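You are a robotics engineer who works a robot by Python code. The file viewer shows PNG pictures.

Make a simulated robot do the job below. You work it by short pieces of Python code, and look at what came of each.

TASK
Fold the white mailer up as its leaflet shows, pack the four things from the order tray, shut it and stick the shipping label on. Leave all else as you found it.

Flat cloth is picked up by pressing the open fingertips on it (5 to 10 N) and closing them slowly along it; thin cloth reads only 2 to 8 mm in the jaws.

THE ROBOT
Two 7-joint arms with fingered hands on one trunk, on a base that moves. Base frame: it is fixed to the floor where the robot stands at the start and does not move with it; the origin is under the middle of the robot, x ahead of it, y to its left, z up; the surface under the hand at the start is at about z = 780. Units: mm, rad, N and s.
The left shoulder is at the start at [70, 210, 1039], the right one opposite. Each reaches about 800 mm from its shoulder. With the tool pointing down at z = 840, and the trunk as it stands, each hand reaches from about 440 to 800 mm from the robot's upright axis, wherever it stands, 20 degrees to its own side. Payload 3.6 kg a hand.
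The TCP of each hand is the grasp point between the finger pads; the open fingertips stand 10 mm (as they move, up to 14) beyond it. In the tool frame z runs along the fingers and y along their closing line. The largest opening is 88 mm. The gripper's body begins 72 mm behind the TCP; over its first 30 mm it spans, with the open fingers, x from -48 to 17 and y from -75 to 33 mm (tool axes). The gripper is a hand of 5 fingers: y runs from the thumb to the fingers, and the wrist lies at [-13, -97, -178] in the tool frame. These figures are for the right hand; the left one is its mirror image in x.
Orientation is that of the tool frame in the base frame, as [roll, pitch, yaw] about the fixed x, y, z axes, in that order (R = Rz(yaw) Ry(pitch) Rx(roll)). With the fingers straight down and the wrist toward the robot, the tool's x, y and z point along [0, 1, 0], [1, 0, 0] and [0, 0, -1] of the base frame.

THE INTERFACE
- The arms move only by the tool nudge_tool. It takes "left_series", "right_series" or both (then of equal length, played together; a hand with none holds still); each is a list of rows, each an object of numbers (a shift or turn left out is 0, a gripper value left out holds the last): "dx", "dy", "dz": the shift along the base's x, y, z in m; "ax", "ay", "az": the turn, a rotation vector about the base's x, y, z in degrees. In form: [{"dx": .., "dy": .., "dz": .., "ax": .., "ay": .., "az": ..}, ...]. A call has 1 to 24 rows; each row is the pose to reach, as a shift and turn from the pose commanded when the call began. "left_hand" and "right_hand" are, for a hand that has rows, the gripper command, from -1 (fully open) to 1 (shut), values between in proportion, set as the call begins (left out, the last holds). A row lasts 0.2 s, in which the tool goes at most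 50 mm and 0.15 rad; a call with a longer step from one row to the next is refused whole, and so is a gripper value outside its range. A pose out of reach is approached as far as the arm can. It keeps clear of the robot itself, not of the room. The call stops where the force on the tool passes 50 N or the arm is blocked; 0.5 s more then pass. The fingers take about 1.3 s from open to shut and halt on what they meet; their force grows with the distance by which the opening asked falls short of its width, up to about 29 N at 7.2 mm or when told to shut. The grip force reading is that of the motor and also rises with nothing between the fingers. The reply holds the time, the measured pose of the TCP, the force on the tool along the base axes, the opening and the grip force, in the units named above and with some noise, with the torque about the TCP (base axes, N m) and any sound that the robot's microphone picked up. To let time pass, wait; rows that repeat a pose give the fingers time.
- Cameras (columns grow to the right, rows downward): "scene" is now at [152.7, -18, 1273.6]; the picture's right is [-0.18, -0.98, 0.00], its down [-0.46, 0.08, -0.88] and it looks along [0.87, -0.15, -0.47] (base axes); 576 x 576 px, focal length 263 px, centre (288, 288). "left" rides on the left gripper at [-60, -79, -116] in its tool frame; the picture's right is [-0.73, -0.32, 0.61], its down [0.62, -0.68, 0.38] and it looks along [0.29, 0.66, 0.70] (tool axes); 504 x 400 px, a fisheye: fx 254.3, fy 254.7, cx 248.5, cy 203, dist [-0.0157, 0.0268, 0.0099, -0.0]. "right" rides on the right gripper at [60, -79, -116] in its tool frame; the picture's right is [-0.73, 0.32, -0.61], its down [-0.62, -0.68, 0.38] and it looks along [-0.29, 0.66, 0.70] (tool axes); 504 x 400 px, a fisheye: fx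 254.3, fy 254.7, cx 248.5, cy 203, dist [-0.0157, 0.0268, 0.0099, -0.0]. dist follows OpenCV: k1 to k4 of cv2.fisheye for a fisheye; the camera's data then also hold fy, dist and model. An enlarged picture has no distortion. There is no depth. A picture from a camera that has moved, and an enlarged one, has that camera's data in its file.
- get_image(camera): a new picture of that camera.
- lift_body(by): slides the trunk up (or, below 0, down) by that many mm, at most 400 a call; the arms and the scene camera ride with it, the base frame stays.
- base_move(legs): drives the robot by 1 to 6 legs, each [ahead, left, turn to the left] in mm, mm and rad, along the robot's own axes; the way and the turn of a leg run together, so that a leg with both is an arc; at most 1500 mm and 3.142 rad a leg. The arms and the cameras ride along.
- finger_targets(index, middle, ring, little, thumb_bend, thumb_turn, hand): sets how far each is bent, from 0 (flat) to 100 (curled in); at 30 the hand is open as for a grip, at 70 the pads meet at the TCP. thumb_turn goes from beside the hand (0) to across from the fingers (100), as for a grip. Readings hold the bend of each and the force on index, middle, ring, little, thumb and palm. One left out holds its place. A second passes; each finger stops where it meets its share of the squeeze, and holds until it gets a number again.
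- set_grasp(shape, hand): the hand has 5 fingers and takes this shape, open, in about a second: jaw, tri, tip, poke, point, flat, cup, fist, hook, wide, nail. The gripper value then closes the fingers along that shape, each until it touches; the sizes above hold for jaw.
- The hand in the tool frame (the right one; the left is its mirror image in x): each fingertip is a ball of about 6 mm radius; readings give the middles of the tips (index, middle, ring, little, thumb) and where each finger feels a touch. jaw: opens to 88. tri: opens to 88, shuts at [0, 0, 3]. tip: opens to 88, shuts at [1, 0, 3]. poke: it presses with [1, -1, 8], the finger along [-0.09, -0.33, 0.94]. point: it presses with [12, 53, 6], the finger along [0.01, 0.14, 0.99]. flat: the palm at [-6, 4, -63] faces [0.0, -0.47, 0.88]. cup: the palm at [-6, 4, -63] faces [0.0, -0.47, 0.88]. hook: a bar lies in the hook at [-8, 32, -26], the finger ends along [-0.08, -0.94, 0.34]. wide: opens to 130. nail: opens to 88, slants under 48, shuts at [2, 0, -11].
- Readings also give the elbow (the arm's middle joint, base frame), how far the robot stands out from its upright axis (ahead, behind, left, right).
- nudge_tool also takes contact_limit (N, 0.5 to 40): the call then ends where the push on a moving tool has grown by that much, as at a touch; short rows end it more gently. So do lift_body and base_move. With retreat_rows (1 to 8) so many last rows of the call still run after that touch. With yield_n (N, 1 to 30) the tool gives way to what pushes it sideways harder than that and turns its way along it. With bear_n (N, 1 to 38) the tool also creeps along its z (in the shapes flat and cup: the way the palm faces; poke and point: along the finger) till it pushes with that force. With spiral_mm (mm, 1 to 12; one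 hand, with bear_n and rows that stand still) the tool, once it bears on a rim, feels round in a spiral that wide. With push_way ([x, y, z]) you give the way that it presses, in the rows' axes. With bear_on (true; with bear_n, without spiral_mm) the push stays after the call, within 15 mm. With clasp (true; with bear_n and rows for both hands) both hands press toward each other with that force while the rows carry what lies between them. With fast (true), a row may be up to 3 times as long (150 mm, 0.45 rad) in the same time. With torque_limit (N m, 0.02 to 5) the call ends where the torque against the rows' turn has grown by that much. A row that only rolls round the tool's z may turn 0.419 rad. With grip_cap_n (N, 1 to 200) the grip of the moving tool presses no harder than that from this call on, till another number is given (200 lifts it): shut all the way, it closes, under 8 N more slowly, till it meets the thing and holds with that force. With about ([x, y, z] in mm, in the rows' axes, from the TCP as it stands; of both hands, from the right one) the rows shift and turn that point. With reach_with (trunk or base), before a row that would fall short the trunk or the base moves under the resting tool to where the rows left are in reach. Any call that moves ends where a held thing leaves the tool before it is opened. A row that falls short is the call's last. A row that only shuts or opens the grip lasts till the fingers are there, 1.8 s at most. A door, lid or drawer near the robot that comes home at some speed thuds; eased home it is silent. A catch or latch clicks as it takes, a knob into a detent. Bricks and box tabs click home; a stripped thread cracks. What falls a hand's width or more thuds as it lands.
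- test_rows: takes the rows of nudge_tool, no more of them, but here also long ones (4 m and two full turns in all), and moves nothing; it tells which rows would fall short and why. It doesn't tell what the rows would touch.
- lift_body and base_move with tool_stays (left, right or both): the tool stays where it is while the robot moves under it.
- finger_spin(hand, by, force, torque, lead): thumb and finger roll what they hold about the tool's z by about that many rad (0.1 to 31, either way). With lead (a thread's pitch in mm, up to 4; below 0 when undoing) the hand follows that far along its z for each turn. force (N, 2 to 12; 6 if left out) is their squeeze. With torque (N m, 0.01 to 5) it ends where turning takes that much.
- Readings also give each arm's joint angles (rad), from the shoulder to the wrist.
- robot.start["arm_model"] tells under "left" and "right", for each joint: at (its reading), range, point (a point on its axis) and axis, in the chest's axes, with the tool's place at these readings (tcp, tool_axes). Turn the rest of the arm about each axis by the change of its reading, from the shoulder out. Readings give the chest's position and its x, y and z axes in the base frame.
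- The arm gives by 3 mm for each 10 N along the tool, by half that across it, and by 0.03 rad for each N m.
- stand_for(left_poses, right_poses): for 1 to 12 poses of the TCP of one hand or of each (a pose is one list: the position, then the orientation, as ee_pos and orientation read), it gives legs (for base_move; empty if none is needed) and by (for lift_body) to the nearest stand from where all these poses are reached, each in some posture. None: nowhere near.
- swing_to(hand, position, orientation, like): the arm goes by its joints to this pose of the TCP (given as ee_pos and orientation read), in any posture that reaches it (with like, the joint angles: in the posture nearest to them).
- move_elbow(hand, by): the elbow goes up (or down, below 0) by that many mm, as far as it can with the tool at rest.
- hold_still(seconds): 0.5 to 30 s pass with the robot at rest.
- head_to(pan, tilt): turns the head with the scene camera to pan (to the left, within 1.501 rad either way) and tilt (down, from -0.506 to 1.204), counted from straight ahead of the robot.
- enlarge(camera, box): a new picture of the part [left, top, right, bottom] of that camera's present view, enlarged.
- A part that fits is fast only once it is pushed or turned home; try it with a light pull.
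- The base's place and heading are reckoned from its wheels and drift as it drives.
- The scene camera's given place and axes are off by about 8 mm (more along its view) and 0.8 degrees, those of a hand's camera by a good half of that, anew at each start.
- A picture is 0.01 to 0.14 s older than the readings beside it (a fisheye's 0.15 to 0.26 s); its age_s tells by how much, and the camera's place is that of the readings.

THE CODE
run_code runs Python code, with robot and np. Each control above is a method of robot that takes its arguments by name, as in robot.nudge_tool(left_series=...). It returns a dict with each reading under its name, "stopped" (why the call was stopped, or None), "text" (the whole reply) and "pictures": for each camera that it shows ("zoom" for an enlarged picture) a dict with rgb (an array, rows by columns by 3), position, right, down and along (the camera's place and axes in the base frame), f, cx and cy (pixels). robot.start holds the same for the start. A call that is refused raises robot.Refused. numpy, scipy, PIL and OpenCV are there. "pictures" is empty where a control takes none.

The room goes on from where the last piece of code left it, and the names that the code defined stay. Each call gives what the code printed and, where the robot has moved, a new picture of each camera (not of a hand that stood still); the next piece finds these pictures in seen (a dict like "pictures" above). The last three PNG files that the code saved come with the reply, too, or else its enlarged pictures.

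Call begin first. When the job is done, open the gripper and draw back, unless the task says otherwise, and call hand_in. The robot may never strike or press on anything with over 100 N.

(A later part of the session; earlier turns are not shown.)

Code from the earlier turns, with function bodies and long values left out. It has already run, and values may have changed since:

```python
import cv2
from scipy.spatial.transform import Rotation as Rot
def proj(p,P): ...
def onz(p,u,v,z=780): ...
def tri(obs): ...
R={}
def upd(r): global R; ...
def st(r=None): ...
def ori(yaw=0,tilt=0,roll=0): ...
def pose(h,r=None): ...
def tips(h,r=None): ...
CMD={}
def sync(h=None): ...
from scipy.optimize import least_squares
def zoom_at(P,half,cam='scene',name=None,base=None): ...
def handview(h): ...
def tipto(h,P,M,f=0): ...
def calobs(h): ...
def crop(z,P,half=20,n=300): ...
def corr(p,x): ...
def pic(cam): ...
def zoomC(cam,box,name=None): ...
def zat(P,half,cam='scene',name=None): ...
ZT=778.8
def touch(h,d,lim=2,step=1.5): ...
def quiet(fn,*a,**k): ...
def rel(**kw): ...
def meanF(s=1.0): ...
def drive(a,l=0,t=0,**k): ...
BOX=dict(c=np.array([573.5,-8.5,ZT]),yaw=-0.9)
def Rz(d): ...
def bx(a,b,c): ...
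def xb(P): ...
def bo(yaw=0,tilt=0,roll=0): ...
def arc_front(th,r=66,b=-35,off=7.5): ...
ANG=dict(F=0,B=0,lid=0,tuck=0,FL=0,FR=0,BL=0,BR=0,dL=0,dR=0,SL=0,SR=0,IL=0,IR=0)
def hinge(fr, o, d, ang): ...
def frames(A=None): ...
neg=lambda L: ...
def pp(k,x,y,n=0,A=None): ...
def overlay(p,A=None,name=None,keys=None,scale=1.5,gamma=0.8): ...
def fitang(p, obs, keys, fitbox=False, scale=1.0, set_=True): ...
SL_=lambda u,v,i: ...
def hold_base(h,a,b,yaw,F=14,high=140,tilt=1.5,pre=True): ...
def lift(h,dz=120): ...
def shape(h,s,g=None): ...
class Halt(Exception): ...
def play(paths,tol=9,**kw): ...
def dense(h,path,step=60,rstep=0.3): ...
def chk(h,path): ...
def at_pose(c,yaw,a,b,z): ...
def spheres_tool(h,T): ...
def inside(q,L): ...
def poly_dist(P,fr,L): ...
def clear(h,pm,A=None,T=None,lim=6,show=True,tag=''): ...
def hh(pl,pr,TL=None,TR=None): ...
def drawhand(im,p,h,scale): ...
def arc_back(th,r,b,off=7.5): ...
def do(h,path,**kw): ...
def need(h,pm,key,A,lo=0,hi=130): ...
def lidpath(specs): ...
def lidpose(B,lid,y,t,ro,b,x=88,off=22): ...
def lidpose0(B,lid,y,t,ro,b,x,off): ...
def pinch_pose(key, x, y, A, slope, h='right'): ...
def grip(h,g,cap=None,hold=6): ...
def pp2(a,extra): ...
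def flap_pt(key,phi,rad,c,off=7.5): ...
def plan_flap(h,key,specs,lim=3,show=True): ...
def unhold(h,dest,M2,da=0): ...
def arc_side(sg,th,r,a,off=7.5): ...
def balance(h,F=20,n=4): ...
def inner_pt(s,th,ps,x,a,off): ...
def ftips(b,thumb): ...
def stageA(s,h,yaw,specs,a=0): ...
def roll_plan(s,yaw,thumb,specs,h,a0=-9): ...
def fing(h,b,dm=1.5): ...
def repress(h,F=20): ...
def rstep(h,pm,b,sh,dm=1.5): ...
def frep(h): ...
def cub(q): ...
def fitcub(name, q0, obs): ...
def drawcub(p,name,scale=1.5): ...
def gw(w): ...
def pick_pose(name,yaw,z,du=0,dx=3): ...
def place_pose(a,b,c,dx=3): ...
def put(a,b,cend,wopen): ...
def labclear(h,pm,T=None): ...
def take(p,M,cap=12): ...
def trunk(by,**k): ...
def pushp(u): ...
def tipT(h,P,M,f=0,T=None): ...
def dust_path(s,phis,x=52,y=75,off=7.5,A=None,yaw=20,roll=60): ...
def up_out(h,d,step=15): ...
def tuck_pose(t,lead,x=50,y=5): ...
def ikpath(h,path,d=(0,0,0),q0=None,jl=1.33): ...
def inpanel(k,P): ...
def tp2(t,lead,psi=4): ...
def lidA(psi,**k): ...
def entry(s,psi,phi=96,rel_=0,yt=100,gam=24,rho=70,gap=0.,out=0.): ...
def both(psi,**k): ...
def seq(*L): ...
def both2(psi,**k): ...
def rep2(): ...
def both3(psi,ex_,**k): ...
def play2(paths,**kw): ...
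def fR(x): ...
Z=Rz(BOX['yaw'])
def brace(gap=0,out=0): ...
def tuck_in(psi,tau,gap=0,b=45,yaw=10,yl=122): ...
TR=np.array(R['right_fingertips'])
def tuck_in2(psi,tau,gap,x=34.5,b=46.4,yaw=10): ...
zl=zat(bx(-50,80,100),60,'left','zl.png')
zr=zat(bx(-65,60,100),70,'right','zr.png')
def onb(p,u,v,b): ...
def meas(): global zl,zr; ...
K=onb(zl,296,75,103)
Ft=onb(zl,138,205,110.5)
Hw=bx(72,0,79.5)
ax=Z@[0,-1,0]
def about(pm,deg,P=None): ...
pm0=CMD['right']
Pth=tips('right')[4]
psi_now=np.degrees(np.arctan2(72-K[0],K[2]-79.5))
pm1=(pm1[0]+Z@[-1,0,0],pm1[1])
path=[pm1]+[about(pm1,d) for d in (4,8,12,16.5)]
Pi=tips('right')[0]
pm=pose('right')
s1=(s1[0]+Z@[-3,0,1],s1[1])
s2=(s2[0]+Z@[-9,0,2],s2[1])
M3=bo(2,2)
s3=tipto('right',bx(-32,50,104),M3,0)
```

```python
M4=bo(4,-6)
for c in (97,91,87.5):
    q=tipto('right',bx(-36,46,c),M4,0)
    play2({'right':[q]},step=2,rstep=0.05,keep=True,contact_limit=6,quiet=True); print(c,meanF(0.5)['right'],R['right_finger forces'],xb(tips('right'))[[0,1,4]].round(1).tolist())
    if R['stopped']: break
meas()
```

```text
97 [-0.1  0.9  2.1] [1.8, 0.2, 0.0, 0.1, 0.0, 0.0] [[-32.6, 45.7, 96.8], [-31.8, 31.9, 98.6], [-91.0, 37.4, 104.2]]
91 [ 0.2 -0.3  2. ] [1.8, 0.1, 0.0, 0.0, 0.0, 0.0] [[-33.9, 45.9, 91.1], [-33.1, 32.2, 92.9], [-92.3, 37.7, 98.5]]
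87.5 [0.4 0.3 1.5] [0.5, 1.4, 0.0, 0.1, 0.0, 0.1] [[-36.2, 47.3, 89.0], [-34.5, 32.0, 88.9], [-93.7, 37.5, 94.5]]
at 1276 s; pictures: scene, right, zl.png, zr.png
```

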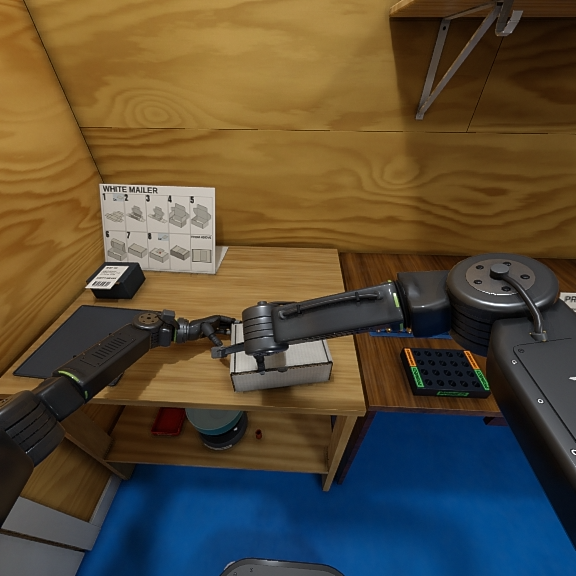

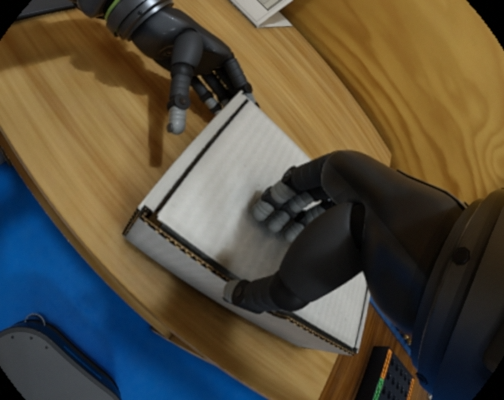

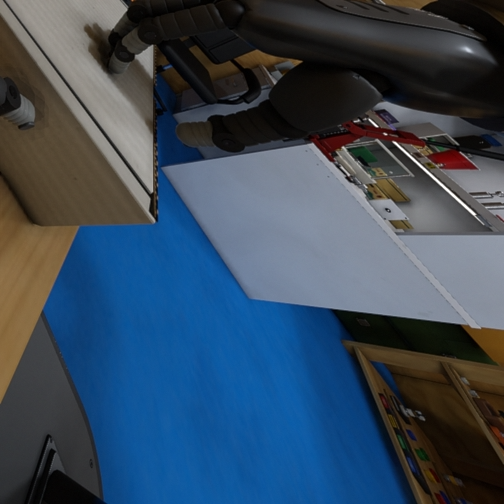

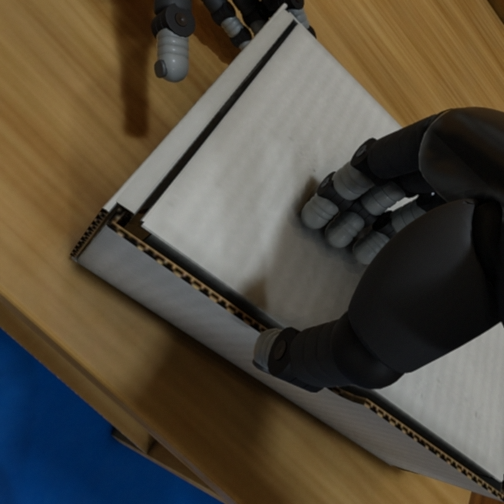

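```python
for k in range(4):
    play2({'right':[(CMD['right'][0]+[0,0,-2],M4)]},step=1,keep=True,contact_limit=4,quiet=True); f=meanF(0.5)['right']; print(f,R['right_finger forces'],xb(tips('right'))[[0,1,4]].round(1).tolist())
    if f[2]>4.5: break
zl0=zat(bx(-50,80,80),60,'left','zl0.png')
sync('right'); p,M=pose('right')
play2({'right':[(p+[0,0,14],M)]},step=1.5,quiet=True); play2({'right':[(p+[0,0,50],M)]},step=10,quiet=True)
upd(robot.hold_still(seconds=2))
zl=zat(bx(-50,80,80),60,'left','zl.png'); zr=zat(bx(-50,20,80),130,'right','zr.png')
```

```text
[ 0.1 -0.4  2.4] [0.7, 1.2, 0.0, 0.0, 0.0, 0.0] [[-34.9, 49.0, 87.9], [-33.4, 33.7, 87.8], [-92.5, 39.3, 93.4]]
[0.3 0.3 1.7] [0.0, 1.6, 0.0, 0.1, 0.0, 0.1] [[-33.9, 48.4, 86.4], [-32.7, 32.8, 86.8], [-91.8, 38.3, 92.6]]
[ 0.1 -0.2  5.8] [4.7, 1.0, 0.1, 0.1, 0.0, 0.0] [[-34.0, 47.7, 86.2], [-32.2, 33.8, 86.5], [-91.4, 39.3, 91.9]]
at 1286 s; pictures: scene, right, zl0.png, zl.png, zr.png
```

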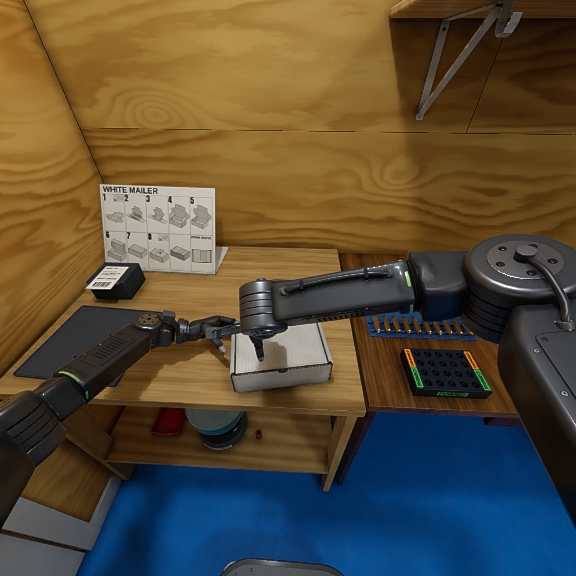

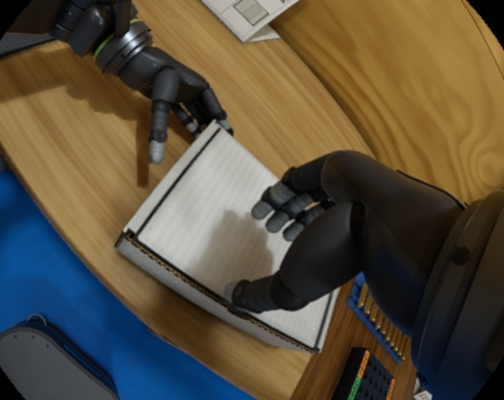

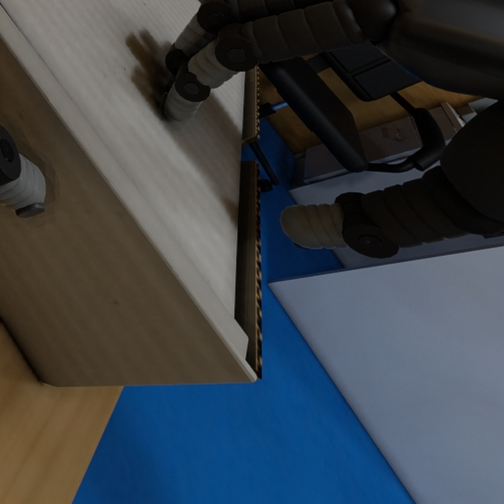

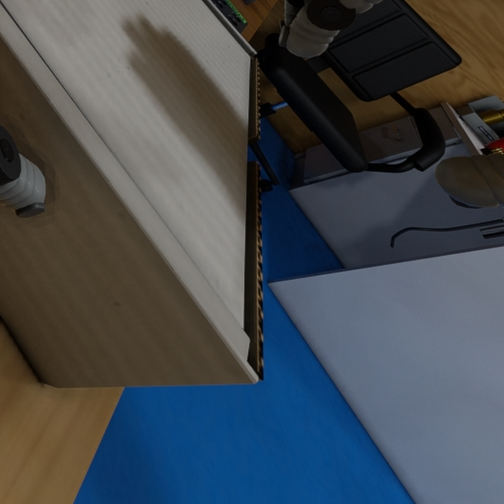

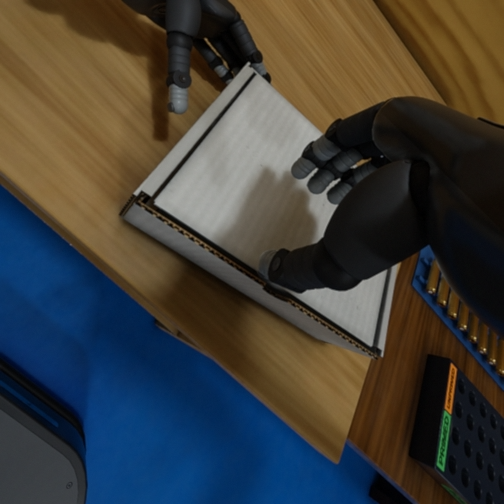

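```python
sync('left'); p,M=pose('left')
play2({'left':[(p+Z@[10,0,0],M),(p+Z@[14,75,10],M)]},step=10)
do('left',[(np.array([520,340,930.]),ori(-15,15,-10))],step=25)
do('right',[(np.array([500,-120,960.]),ori(15,0)),(np.array([440,-330,910.]),ori(10,0))],step=30); st()
zb=zat(bx(0,0,60),150,'scene','zb.png')
zf=zat([940,370,860],70,'scene','zf.png')
```

```text
t=1294.9 stop=None
 left: W[517.  339.1 930.5] F[-0.1  0.1  0.4] w=86.0 jaw ff=[0.1, 0.1, 0.0, 0.0, 0.0, 0.0] elb[ 124.4  498.7 1139.8]
 right: W[ 437.9 -330.7  909.6] F[ 0.4 -0.4 -0.1] w=46.2 jaw ff=[0.1, 0.0, 0.0, 0.1, 0.1, 0.0] elb[ 112.7 -533.5 1145.5]
at 1295 s; pictures: scene, right, left, zb.png, zf.png
```

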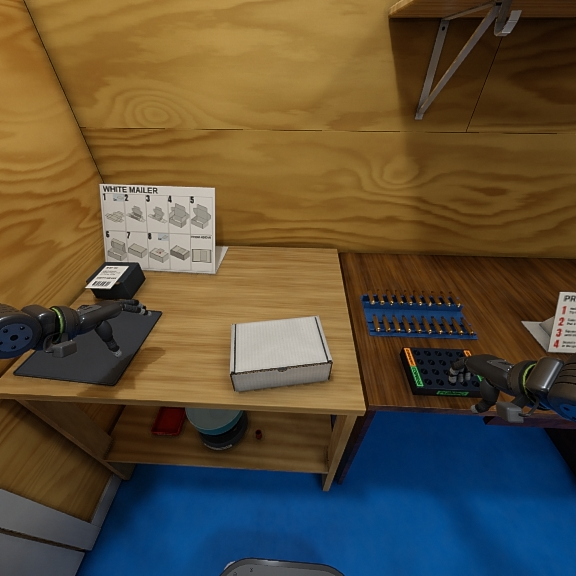

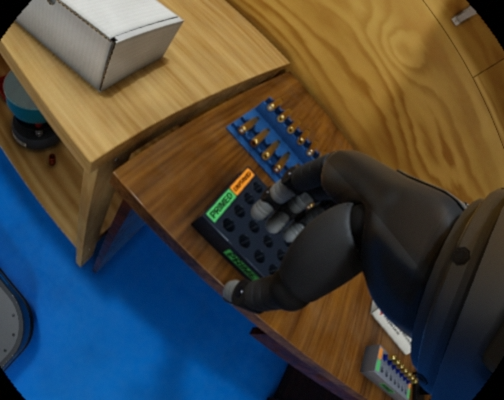

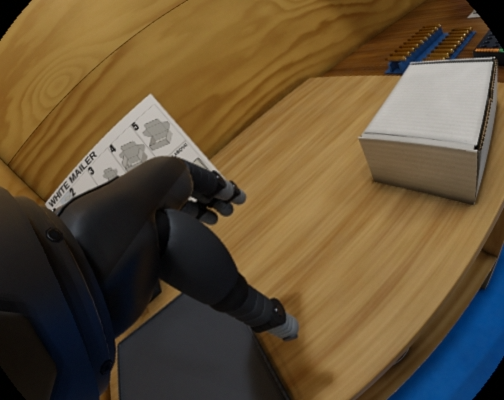

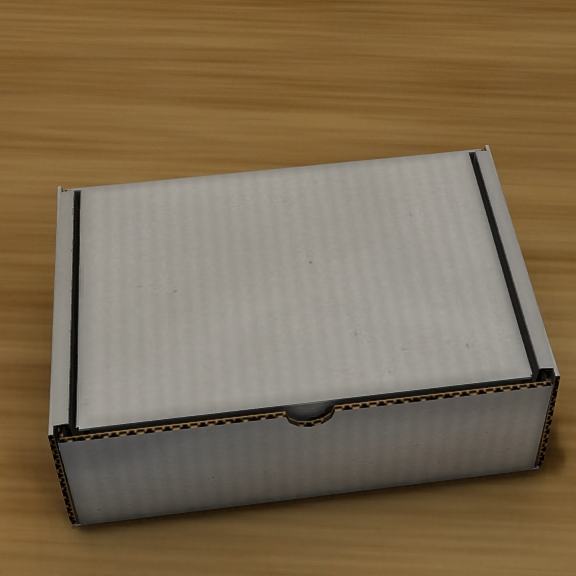

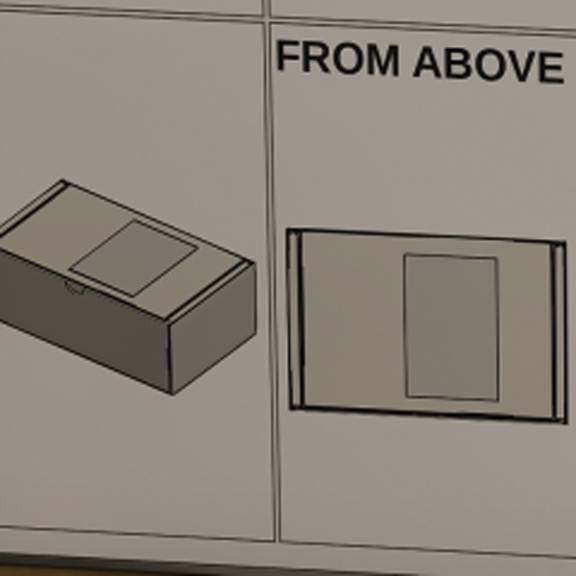

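```python
Hm=cv2.getPerspectiveTransform(np.float32([(287,228),(566,241),(567,424),(290,409)]),np.float32([(74.5,114.5),(74.5,-114.5),(-74.5,-114.5),(-74.5,114.5)]))
Lq=cv2.perspectiveTransform(np.float32([[(404,253),(497,258),(498,401),(406,396)]]),Hm)[0]; print(Lq.round(1),Lq.mean(0))
ANG.update(lid=89,tuck=89,dL=90,dR=90,B=90); BOX['yaw']=12.
fitang(zb,[('lid',141.5,103,77,429),('lid',141.5,-103,532,376),('F',78,-110.5,58,440),('F',78,110.5,553,383),('F',0,110.5,537,467),('F',0,-110.5,80,525),('F',67,0,310,424),('lid',0,102,80,191),('lid',0,-102,469,153)],['F','B','lid'],fitbox=True)
overlay(zb,ANG,'ov.png',scale=1.5)
shape('left','tri'); print(R['left_fingertips'],R['left_bend'])
grip('left',gw(30),hold=6); print(R['left_fingertips'],R['left_bend'])
grip('left',1,cap=8,hold=8); print(R['left_fingertips'],R['left_bend'])
```

```text
[[ 58.6  18. ]
 [ 58.1 -58.2]
 [-58.7 -58.1]
 [-58.6  17.8]] [ -0.1 -20.1]
{'F': 87.5, 'B': 92.3, 'lid': 87.5} {'c': array([571. ,  29.3, 778.8]), 'yaw': np.float64(11.502887118339999)} res [-0.1  0.2  1.   0.   0.7  0.2 -0.3 -0.2 -2.2  0.8  0.4 -0.1  0.5 -0.1  1.4 -0.3 -1.5  0.2]
[[-6.4, 49.8, 1.7], [6.8, 49.6, 2.4], [21.4, -6.1, -45.9], [30.9, -6.7, -50.9], [-0.3, -50.4, 0.8]] [31.0, 30.0, 95.0, 96.0, 30.0, 97.0]
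grip left 31.0 0.0 [0.0, 0.0, 0.1, 0.0, 0.1, 0.1]
[[-7.7, 19.5, 3.7], [7.0, 21.8, 2.8], [21.6, -6.2, -47.1], [30.0, -5.7, -51.5], [-0.1, -21.4, 2.2]] [57.0, 57.0, 95.0, 96.0, 56.0, 100.0]
grip left 0.0 8.1 [0.0, 0.0, 0.1, 0.0, 0.0, 0.0]
[[-6.7, 1.1, 2.9], [8.1, 1.2, 2.8], [21.1, -3.9, -54.8], [30.9, -5.3, -59.0], [-0.3, -2.7, 2.2]] [71.0, 72.0, 100.0, 100.0, 70.0, 100.0]
at 1303 s; pictures: scene, left, ov.png
```

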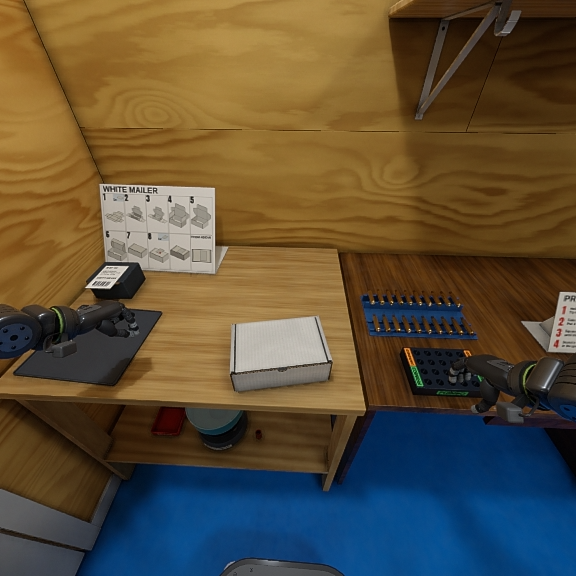

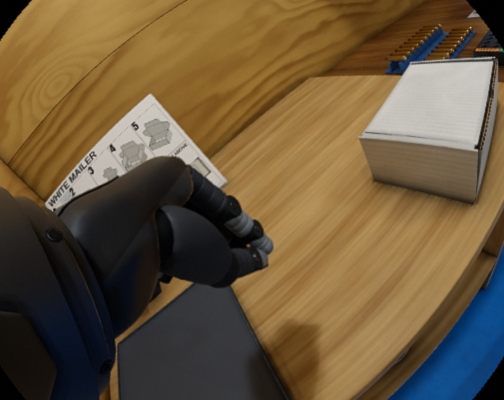

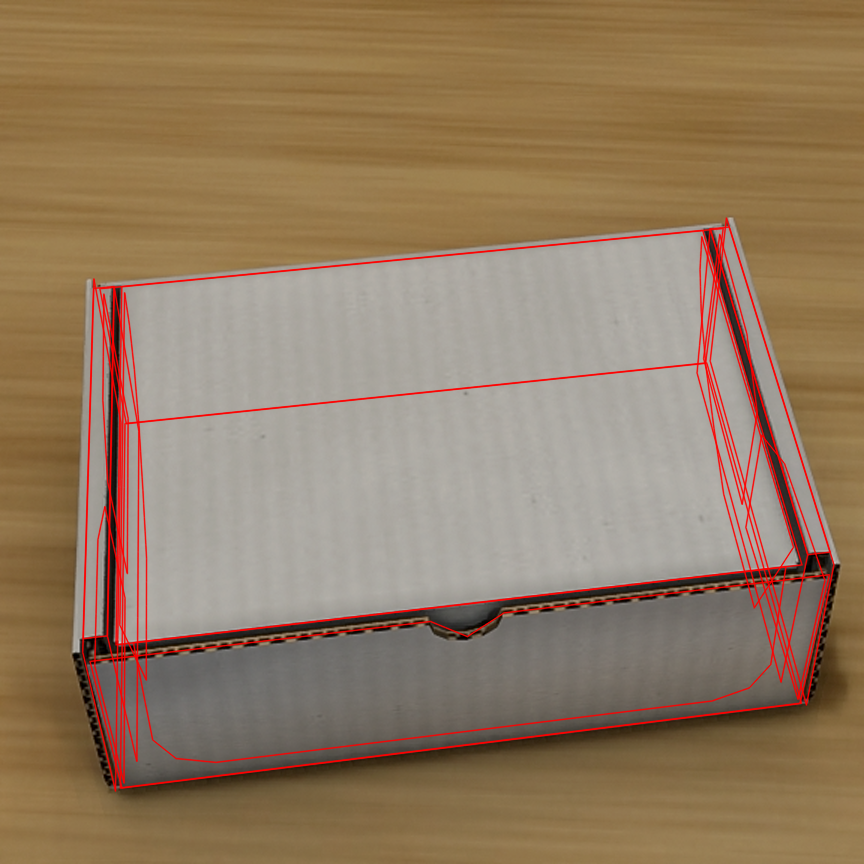

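```python
grip('left',gw(32),cap=200,hold=6)
drive(60,60,0); upd(robot.head_to(pan=0.62,tilt=0.6))
do('left',[(np.array([640,480,900.]),ori(15,35))],step=25); st()
zs=zat([800,600,840],90,'scene','zs.png'); zl=zat([790,600,840],80,'left','zl.png')
```

```text
grip left 30.7 0.1 [0.1, 0.0, 0.0, 0.1, 0.0, 0.0]
base W [86.7 41.2] 0.2864788975654119 None
t=1310.1 stop=None
 left: W[639.3 477.9 901.5] F[-0.1 -0.3  0.3] w=30.7 tri ff=[0.0, 0.1, 0.1, 0.1, 0.0, 0.0] elb[ 207.8  553.1 1095.4]
 right: W[ 498.7 -272.6  909.8] F[-0.7 -0.6  0.7] w=46.2 jaw ff=[0.0, 0.0, 0.0, 0.0, 0.0, 0.1] elb[ 171.1 -471.2 1147.8]
at 1310 s; pictures: scene, right, left, zs.png, zl.png
```

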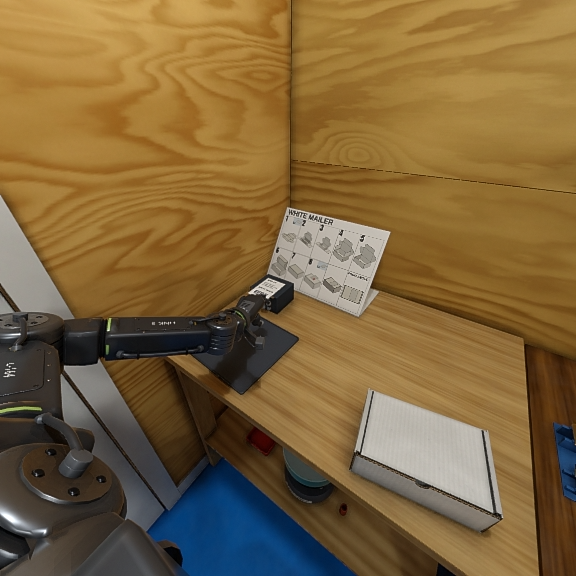

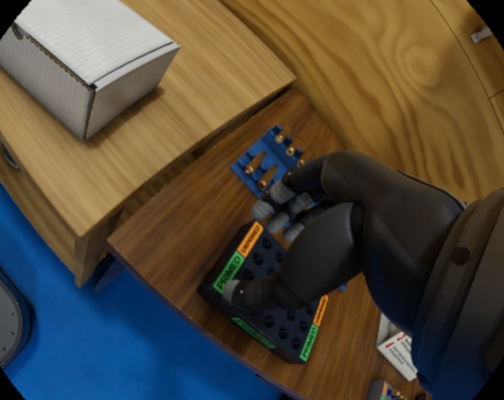

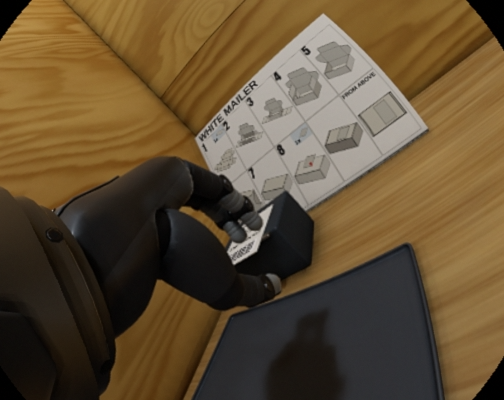

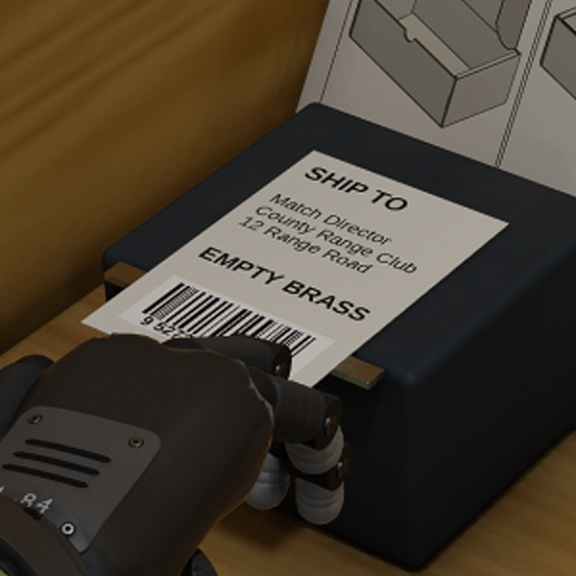

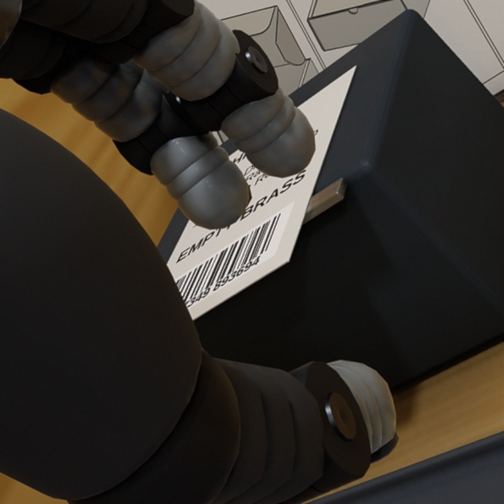

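```python
zs1,zl1=zs,zl
Mg=ori(0,58)
do('left',[(np.array([660,560,880.]),ori(5,48)),(np.array([695,605,848.]),Mg)],step=15); st()
clear('left',pose('left'),lim=30)
zl2=zat([780,600,840],70,'left','zl.png'); zs2=zat([790,600,840],90,'scene','zs.png')
```

```text
t=1314.0 stop=None
 left: W[695.2 606.5 847.2] F[-0.3 -0.6  0.3] w=30.7 tri ff=[0.0, 0.0, 0.1, 0.0, 0.0, 0.0] elb[267.7 449.4 946.5]
 right: W[ 498.8 -272.5  909.7] F[ 0.5 -0.9  0. ] w=46.2 jaw ff=[0.0, 0.0, 0.0, 0.0, 0.1, 0.0] elb[ 174.4 -474.9 1142.8]
 left table/wrist:29
at 1314 s; pictures: scene, left, zl.png, zs.png
```

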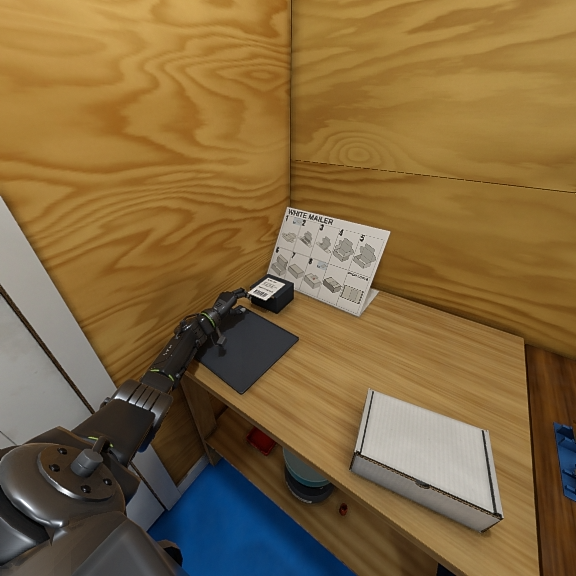

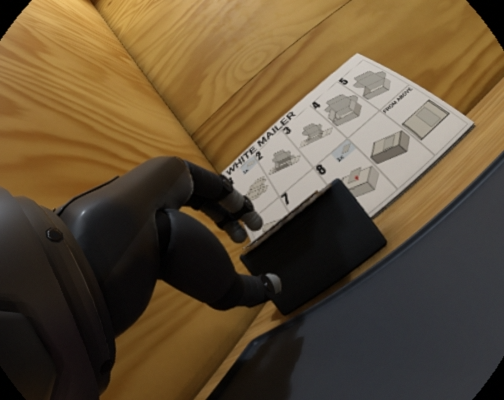

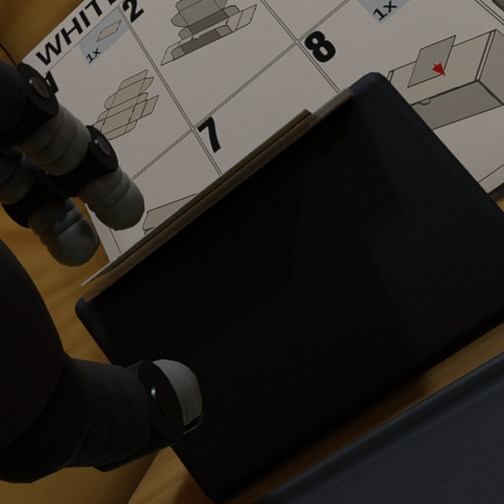

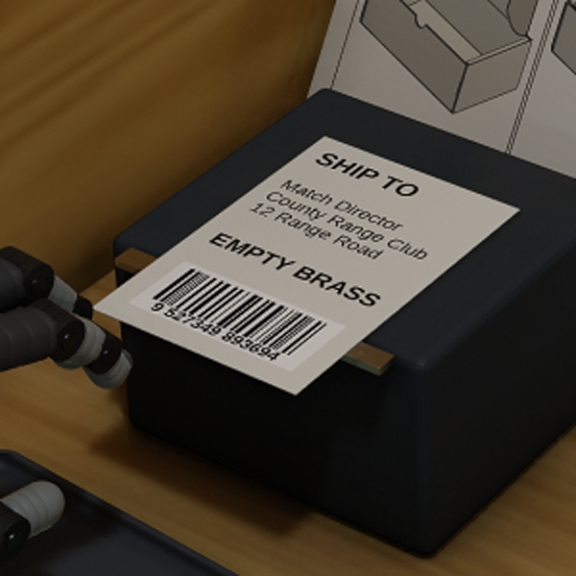

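```python
def lab(q):
    u,v,z,yaw,L,Wd=q[:6]; Zl=Rz(yaw); c=np.array([u,v,z])
    return {k:c+Zl@[sx*L/2,sy*Wd/2,0] for k,(sx,sy) in dict(LF=(-1,1),RF=(-1,-1),RB=(1,-1),LB=(1,1)).items()}
oL_=[('RF',zl2,305,109),('LF',zl2,82,286),('LF',zs2,92,307),('RF',zs2,296,395),('RB',zs2,519,209),('LB',zs2,325,136),('RF',zl1,290,262),('RB',zl1,356,65)]
def fl(q):
    C=lab(q); return np.concatenate([(proj(p,C[k])-[u,v])*np.linalg.norm(C[k]-p['position'])/p['f'] for k,p,u,v in oL_])
s_=least_squares(fl,[807,606,842,0,117,76]); QL=s_.x; print(QL.round(1),s_.fun.round(1)); print({k:v.round(1) for k,v in lab(QL).items()})
print('bar',tri([(zs2,381,366),(zl2,349,89),(zl1,343,180)]))
print('bar L',tri([(zs2,116,262),(zl2,82,296)]))
print('body bottom R',tri([(zs2,425,556),(zl2,504,238)]), onz(zs2,425,556,ZT), onz(zs2,130,436,ZT))
# fingertips as the hand camera sees them
for nm,i in (('index',0),('middle',1),('thumb',4)): print(nm,proj(zl2,tips('left')[i]).round(0),proj(zs2,tips('left')[i]).round(0),tips('left')[i].round(1))
```

```text
[796.  595.7 853.2   2.  114.4  75.4] [ 1.6  0.4  0.4  1.3  0.2  0.5 -0.5 -0.2 -0.3  0.5 -0.1  0.8 -1.8 -1.1 -0.9 -1.9]
{'LF': array([737.5, 631.3, 853.2]), 'RF': array([740.2, 556. , 853.2]), 'RB': array([854.5, 560.1, 853.2]), 'LB': array([851.8, 635.4, 853.2])}
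bar (array([767.9, 545. , 851.9]), [1.149781784693704, 1.3174128403945315, 1.9761353278425977])
bar L (array([760. , 642.8, 853.1]), [0.3092843621737462, 0.3112787570105935])
body bottom R (array([767.5, 535.7, 793.1]), [7.561568394357647, 7.5619233674127555]) [774.7 537.1 778.8] [766.4 649.7 778.8]
index [117. 197.] [108. 365.] [709.5 598.5 863.5]
middle [ 66. 231.] [ 70. 343.] [709.5 613.2 864.8]
thumb [165. 393.] [ 42. 498.] [686.3 606.5 826.5]
at 1314 s; pictures: none, as the robot has not moved
```

```python
C=lab(QL); fe=(C['LF']+C['RF'])/2; Zl=Rz(QL[3])
Mg=ori(QL[3],62); Pg=fe+Zl@[12,0,0]; pg=Pg-Mg@[0,-0.5,3]
do('left',[(pg+Zl@[-45,0,0],Mg)],step=8)
do('left',[(pg,Mg)],step=4,keep=True,contact_limit=3); st(); print(tips('left').round(1)); clear('left',pose('left'),lim=30)
zl=zat(Pg,45,'left','zl.png'); zs=zat(Pg+[20,0,0],70,'scene','zs.png')
```

```text
t=1318.0 stop=None
 left: W[745.5 595.2 856. ] F[-0.4  0.   0.3] w=30.7 tri ff=[0.0, 0.0, 0.1, 0.1, 0.1, 0.0] elb[ 356.2  431.7 1004.4]
 right: W[ 498.7 -272.7  909.7] F[0.6 0.4 0.5] w=46.2 jaw ff=[0.2, 0.1, 0.0, 0.1, 0.0, 0.1] elb[ 174.5 -477.4 1144.6]
[[758.8 587.6 873.3]
 [758.2 602.3 874.7]
 [700.7 613.6 873. ]
 [695.1 623.  874.5]
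 [738.2 594.9 834.6]]
 left table/wrist:23
at 1318 s; pictures: scene, left, zl.png, zs.png
```

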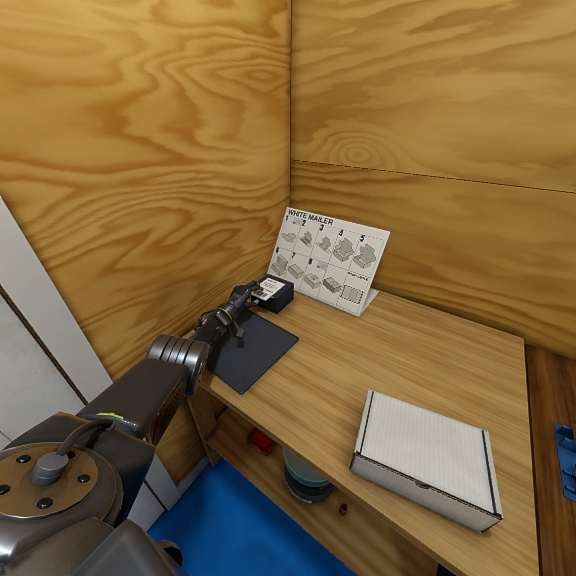

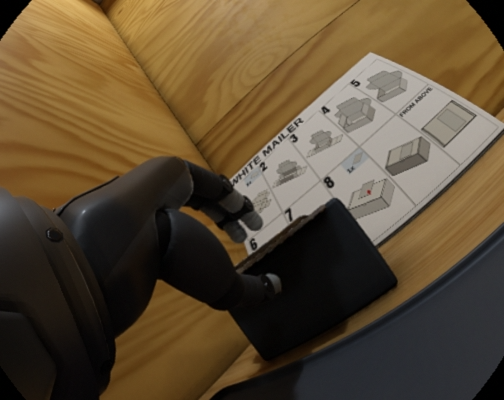

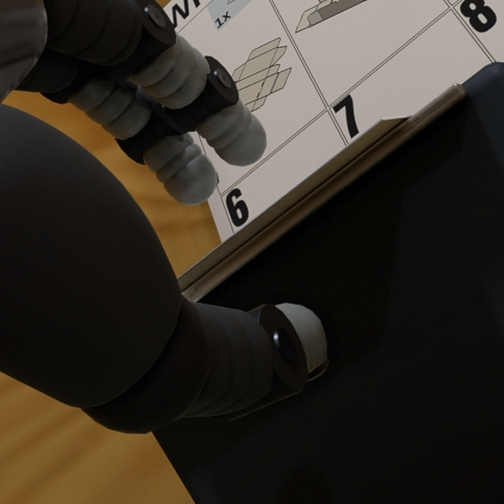

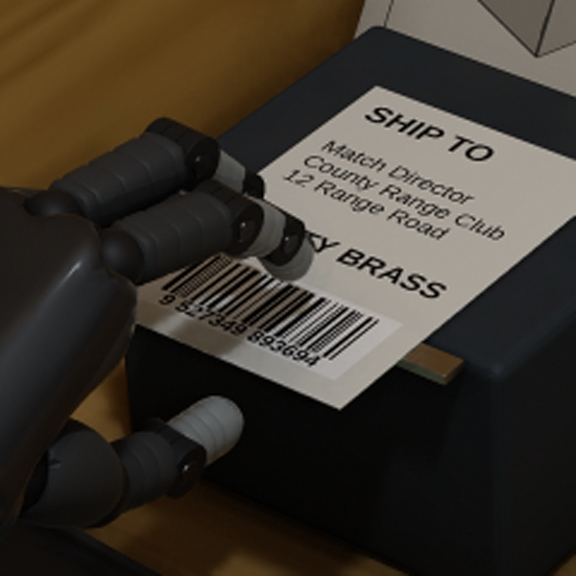

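```python
rel(left=[4,0,-1],quiet=True); print(pose('left')[0].round(1))
grip('left',1,cap=8,hold=12); frep('left'); print(tips('left').round(1)[[0,1,4]], meanF(0.5)['left'])
zl=zat(Pg,45,'left','zl.png'); zs=zat(Pg+[40,0,0],90,'scene','zs.png')
```

```text
[746.3 593.3 855.6]
grip left 0.0 8.0 [4.0, 5.3, 0.0, 0.1, 7.0, 0.0]
[ 1.  -0.9  2.5] [4.0, 5.3, 0.0, 0.1, 7.0, 0.0] [69.0, 70.0, 100.0, 100.0, 71.0, 100.0] [[290.0, 509.4, 80.9], [290.9, 523.8, 81.7], [238.4, 546.2, 98.9], [283.4, 516.9, 71.0]] [[-6.9, 1.6, 5.8], [5.5, 2.3, 7.9], None, None, [0.7, -4.9, -6.6]]
[[753.6 586.3 859.7]
 [751.7 600.5 860.5]
 [745.6 592.3 849.8]] [ 1.4 -0.2  2.3]
at 1323 s; pictures: scene, left, zl.png, zs.png
```

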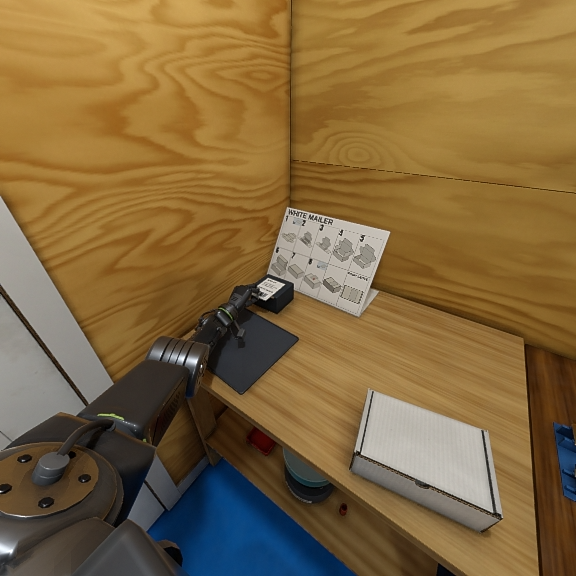

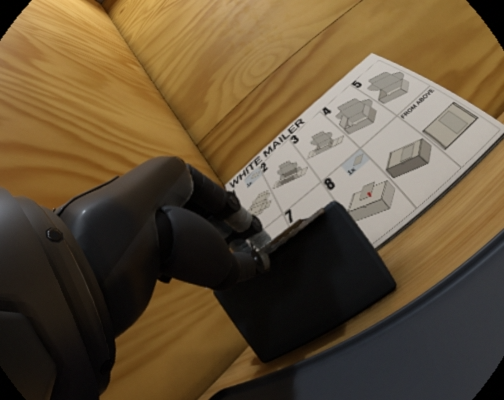

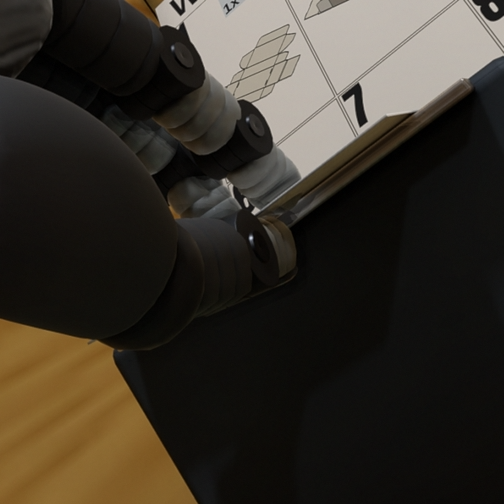

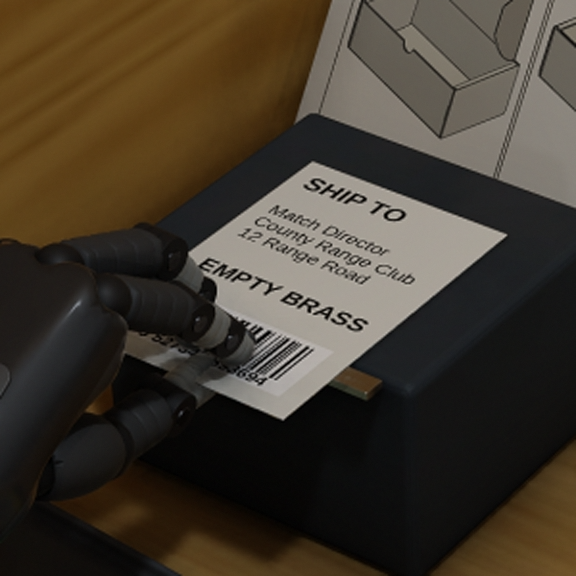

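```python
grip('left',gw(18),hold=6)
tgt=np.array([752.3,594.0,855.3])
sync('left')
for k in range(3):
    p,M=pose('left'); e=tgt-p
    if np.linalg.norm(e)<1.0: break
    play({'left':[(CMD['left'][0]+e,Mg)]},step=2,keep=True,contact_limit=3,quiet=True,hold=2); print(pose('left')[0].round(1),R['left_finger forces'])
grip('left',1,cap=8,hold=12); frep('left'); print(tips('left').round(1)[[0,1,4]], meanF(0.5)['left'])
zl=zat(Pg,45,'left','zl.png'); zs=zat(Pg+[40,0,0],90,'scene','zs.png')
```

```text
grip left 18.6 0.1 [0.0, 0.0, 0.1, 0.1, 0.1, 0.0]
[750.3 593.  858.7] [0.1, 0.0, 0.1, 0.1, 0.0, 0.0]
[750.2 592.9 858.8] [0.0, 0.0, 0.0, 0.1, 0.1, 0.1]
[751.2 591.  856.6] [0.1, 0.1, 0.0, 0.0, 0.0, 0.0]
grip left 2.6 8.2 [3.5, 4.3, 0.0, 0.0, 7.2, 0.0]
[ 0.8 -0.2  0.5] [3.5, 4.3, 0.0, 0.0, 7.2, 0.0] [70.0, 70.0, 100.0, 100.0, 69.0, 100.0] [[291.5, 505.4, 81.1], [294.8, 520.8, 82.2], [241.4, 543.7, 99.4], [287.5, 514.0, 71.7]] [[-7.7, 1.8, 5.2], [4.5, 3.5, 7.9], None, None, [0.6, -4.9, -7.3]]
[[755.8 582.7 859.9]
 [756.  598.4 861. ]
 [750.3 590.3 850.5]] [ 0.  -0.8  0.5]
at 1333 s; pictures: scene, left, zl.png, zs.png
```

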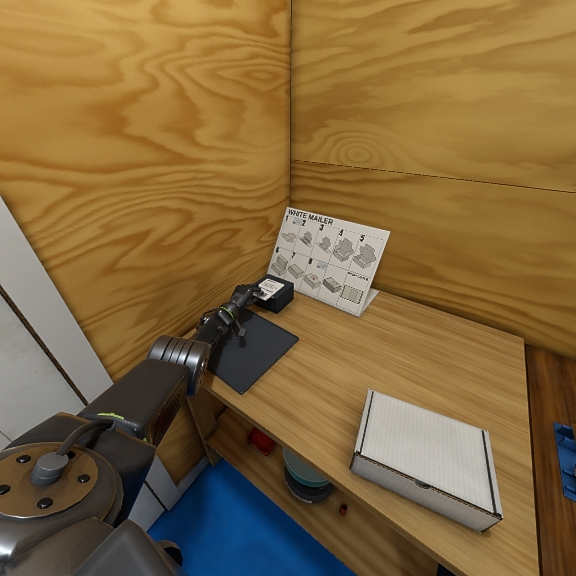

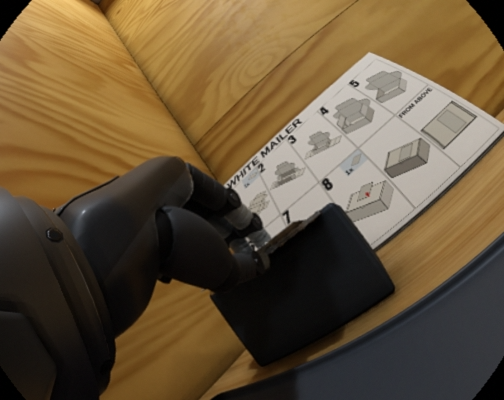

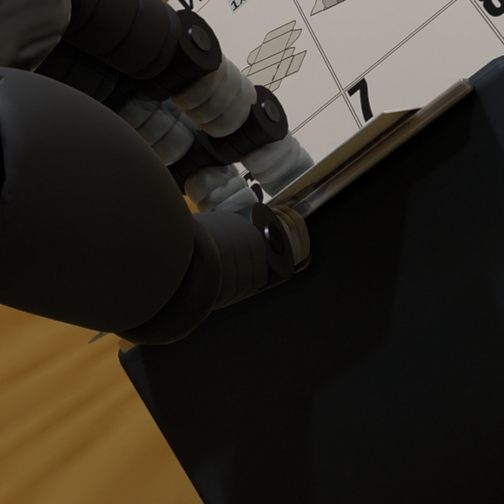

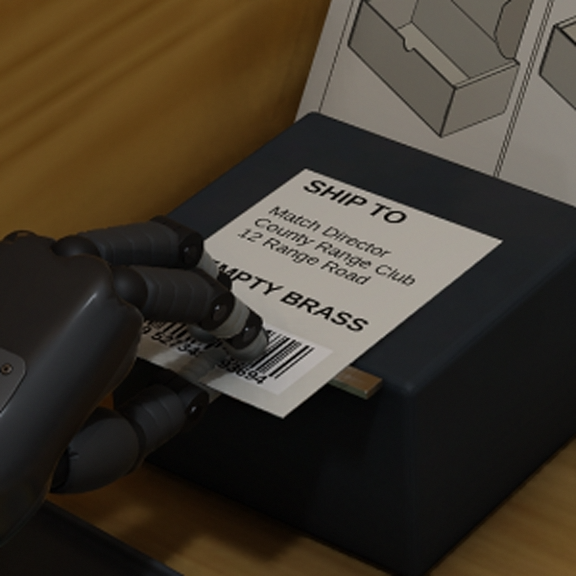

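```python
sync('left'); p,M=pose('left')
for d in ([-2,0,8],[-6,0,20]):
    play({'left':[(p+d,M)]},step=2,keep=True,contact_limit=6,quiet=True); print(meanF(0.5)['left'],R['left_finger forces'],R.get('left_touch'))
    if R['stopped']: break
zl=zat(Pg+[30,0,10],70,'left','zl.png'); zs=zat(Pg+[40,0,0],90,'scene','zs.png')
```

```text
[0.2 0.1 0.2] [3.1, 3.0, 0.0, 0.1, 5.6, 0.0] [[-8.6, 1.1, 3.3], [7.6, 1.8, 5.4], None, None, [-0.2, -2.4, -3.0]]
[-0.1 -0.1  0.3] [2.5, 2.6, 0.1, 0.0, 5.2, 0.0] [[-7.6, 1.0, 3.4], [7.7, 1.2, 3.3], None, None, [-0.3, -1.2, -0.1]]
at 1338 s; pictures: scene, left, zl.png, zs.png
```

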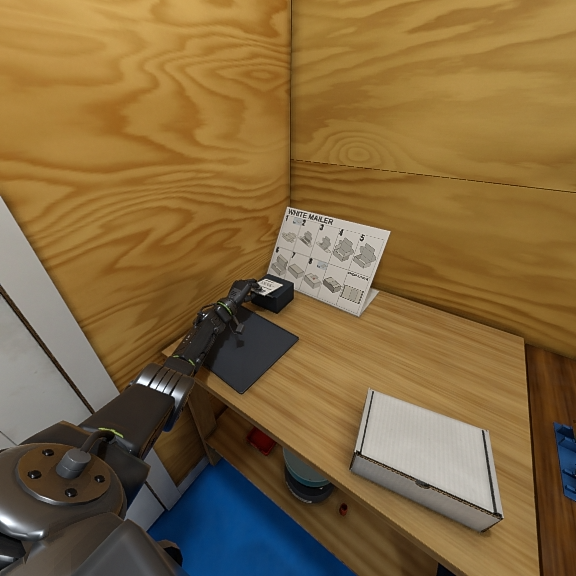

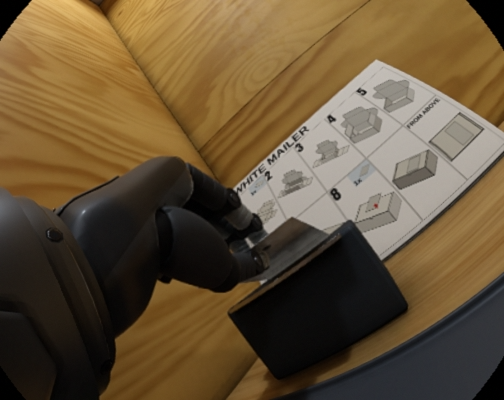

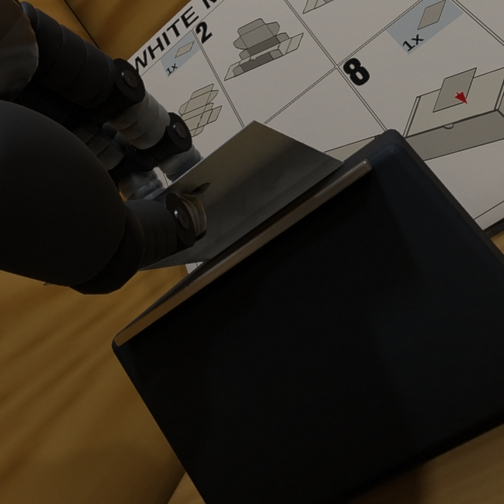

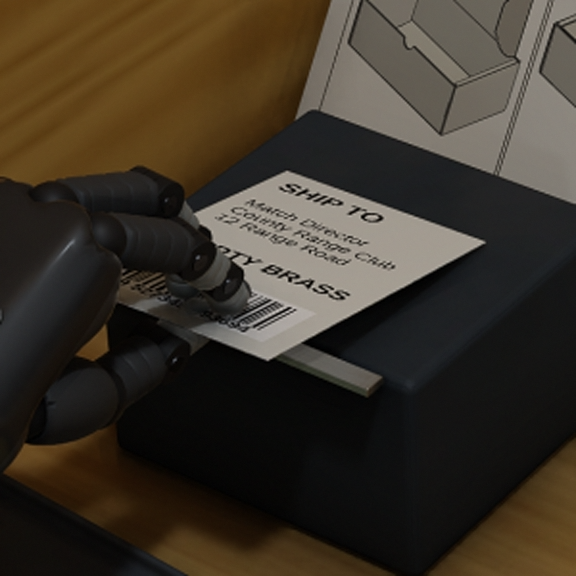

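```python
for d in ([-10,0,40],[-16,0,62],[-30,0,90]):
    play({'left':[(p+d,M)]},step=4,keep=True,contact_limit=6,quiet=True); print(meanF(0.5)['left'],R['left_finger forces'],R.get('left_touch'))
    if R['stopped']: break
Pn=pose('left')[0]
zl=zat(Pn+[45,0,-25],75,'left','zl.png'); zs=zat(Pn+[40,0,-20],90,'scene','zs.png')
```

```text
[0.1 0.1 0.2] [2.5, 2.6, 0.0, 0.0, 5.0, 0.1] [[-5.8, 0.4, 3.4], [7.5, 0.3, 2.0], None, None, [-0.6, 0.4, 0.9]]
[-0.4  0.  -0.3] [2.4, 3.2, 0.0, 0.0, 5.6, 0.1] [[-8.6, 1.2, 1.7], [7.1, 0.1, 1.5], None, None, [0.8, 0.2, 2.2]]
[ 0.  -0.1 -0. ] [2.3, 3.2, 0.0, 0.0, 5.6, 0.1] [[-8.7, 0.8, 2.0], [7.1, -0.1, 1.7], None, None, [0.4, 0.5, 2.0]]
at 1345 s; pictures: scene, left, zl.png, zs.png
```

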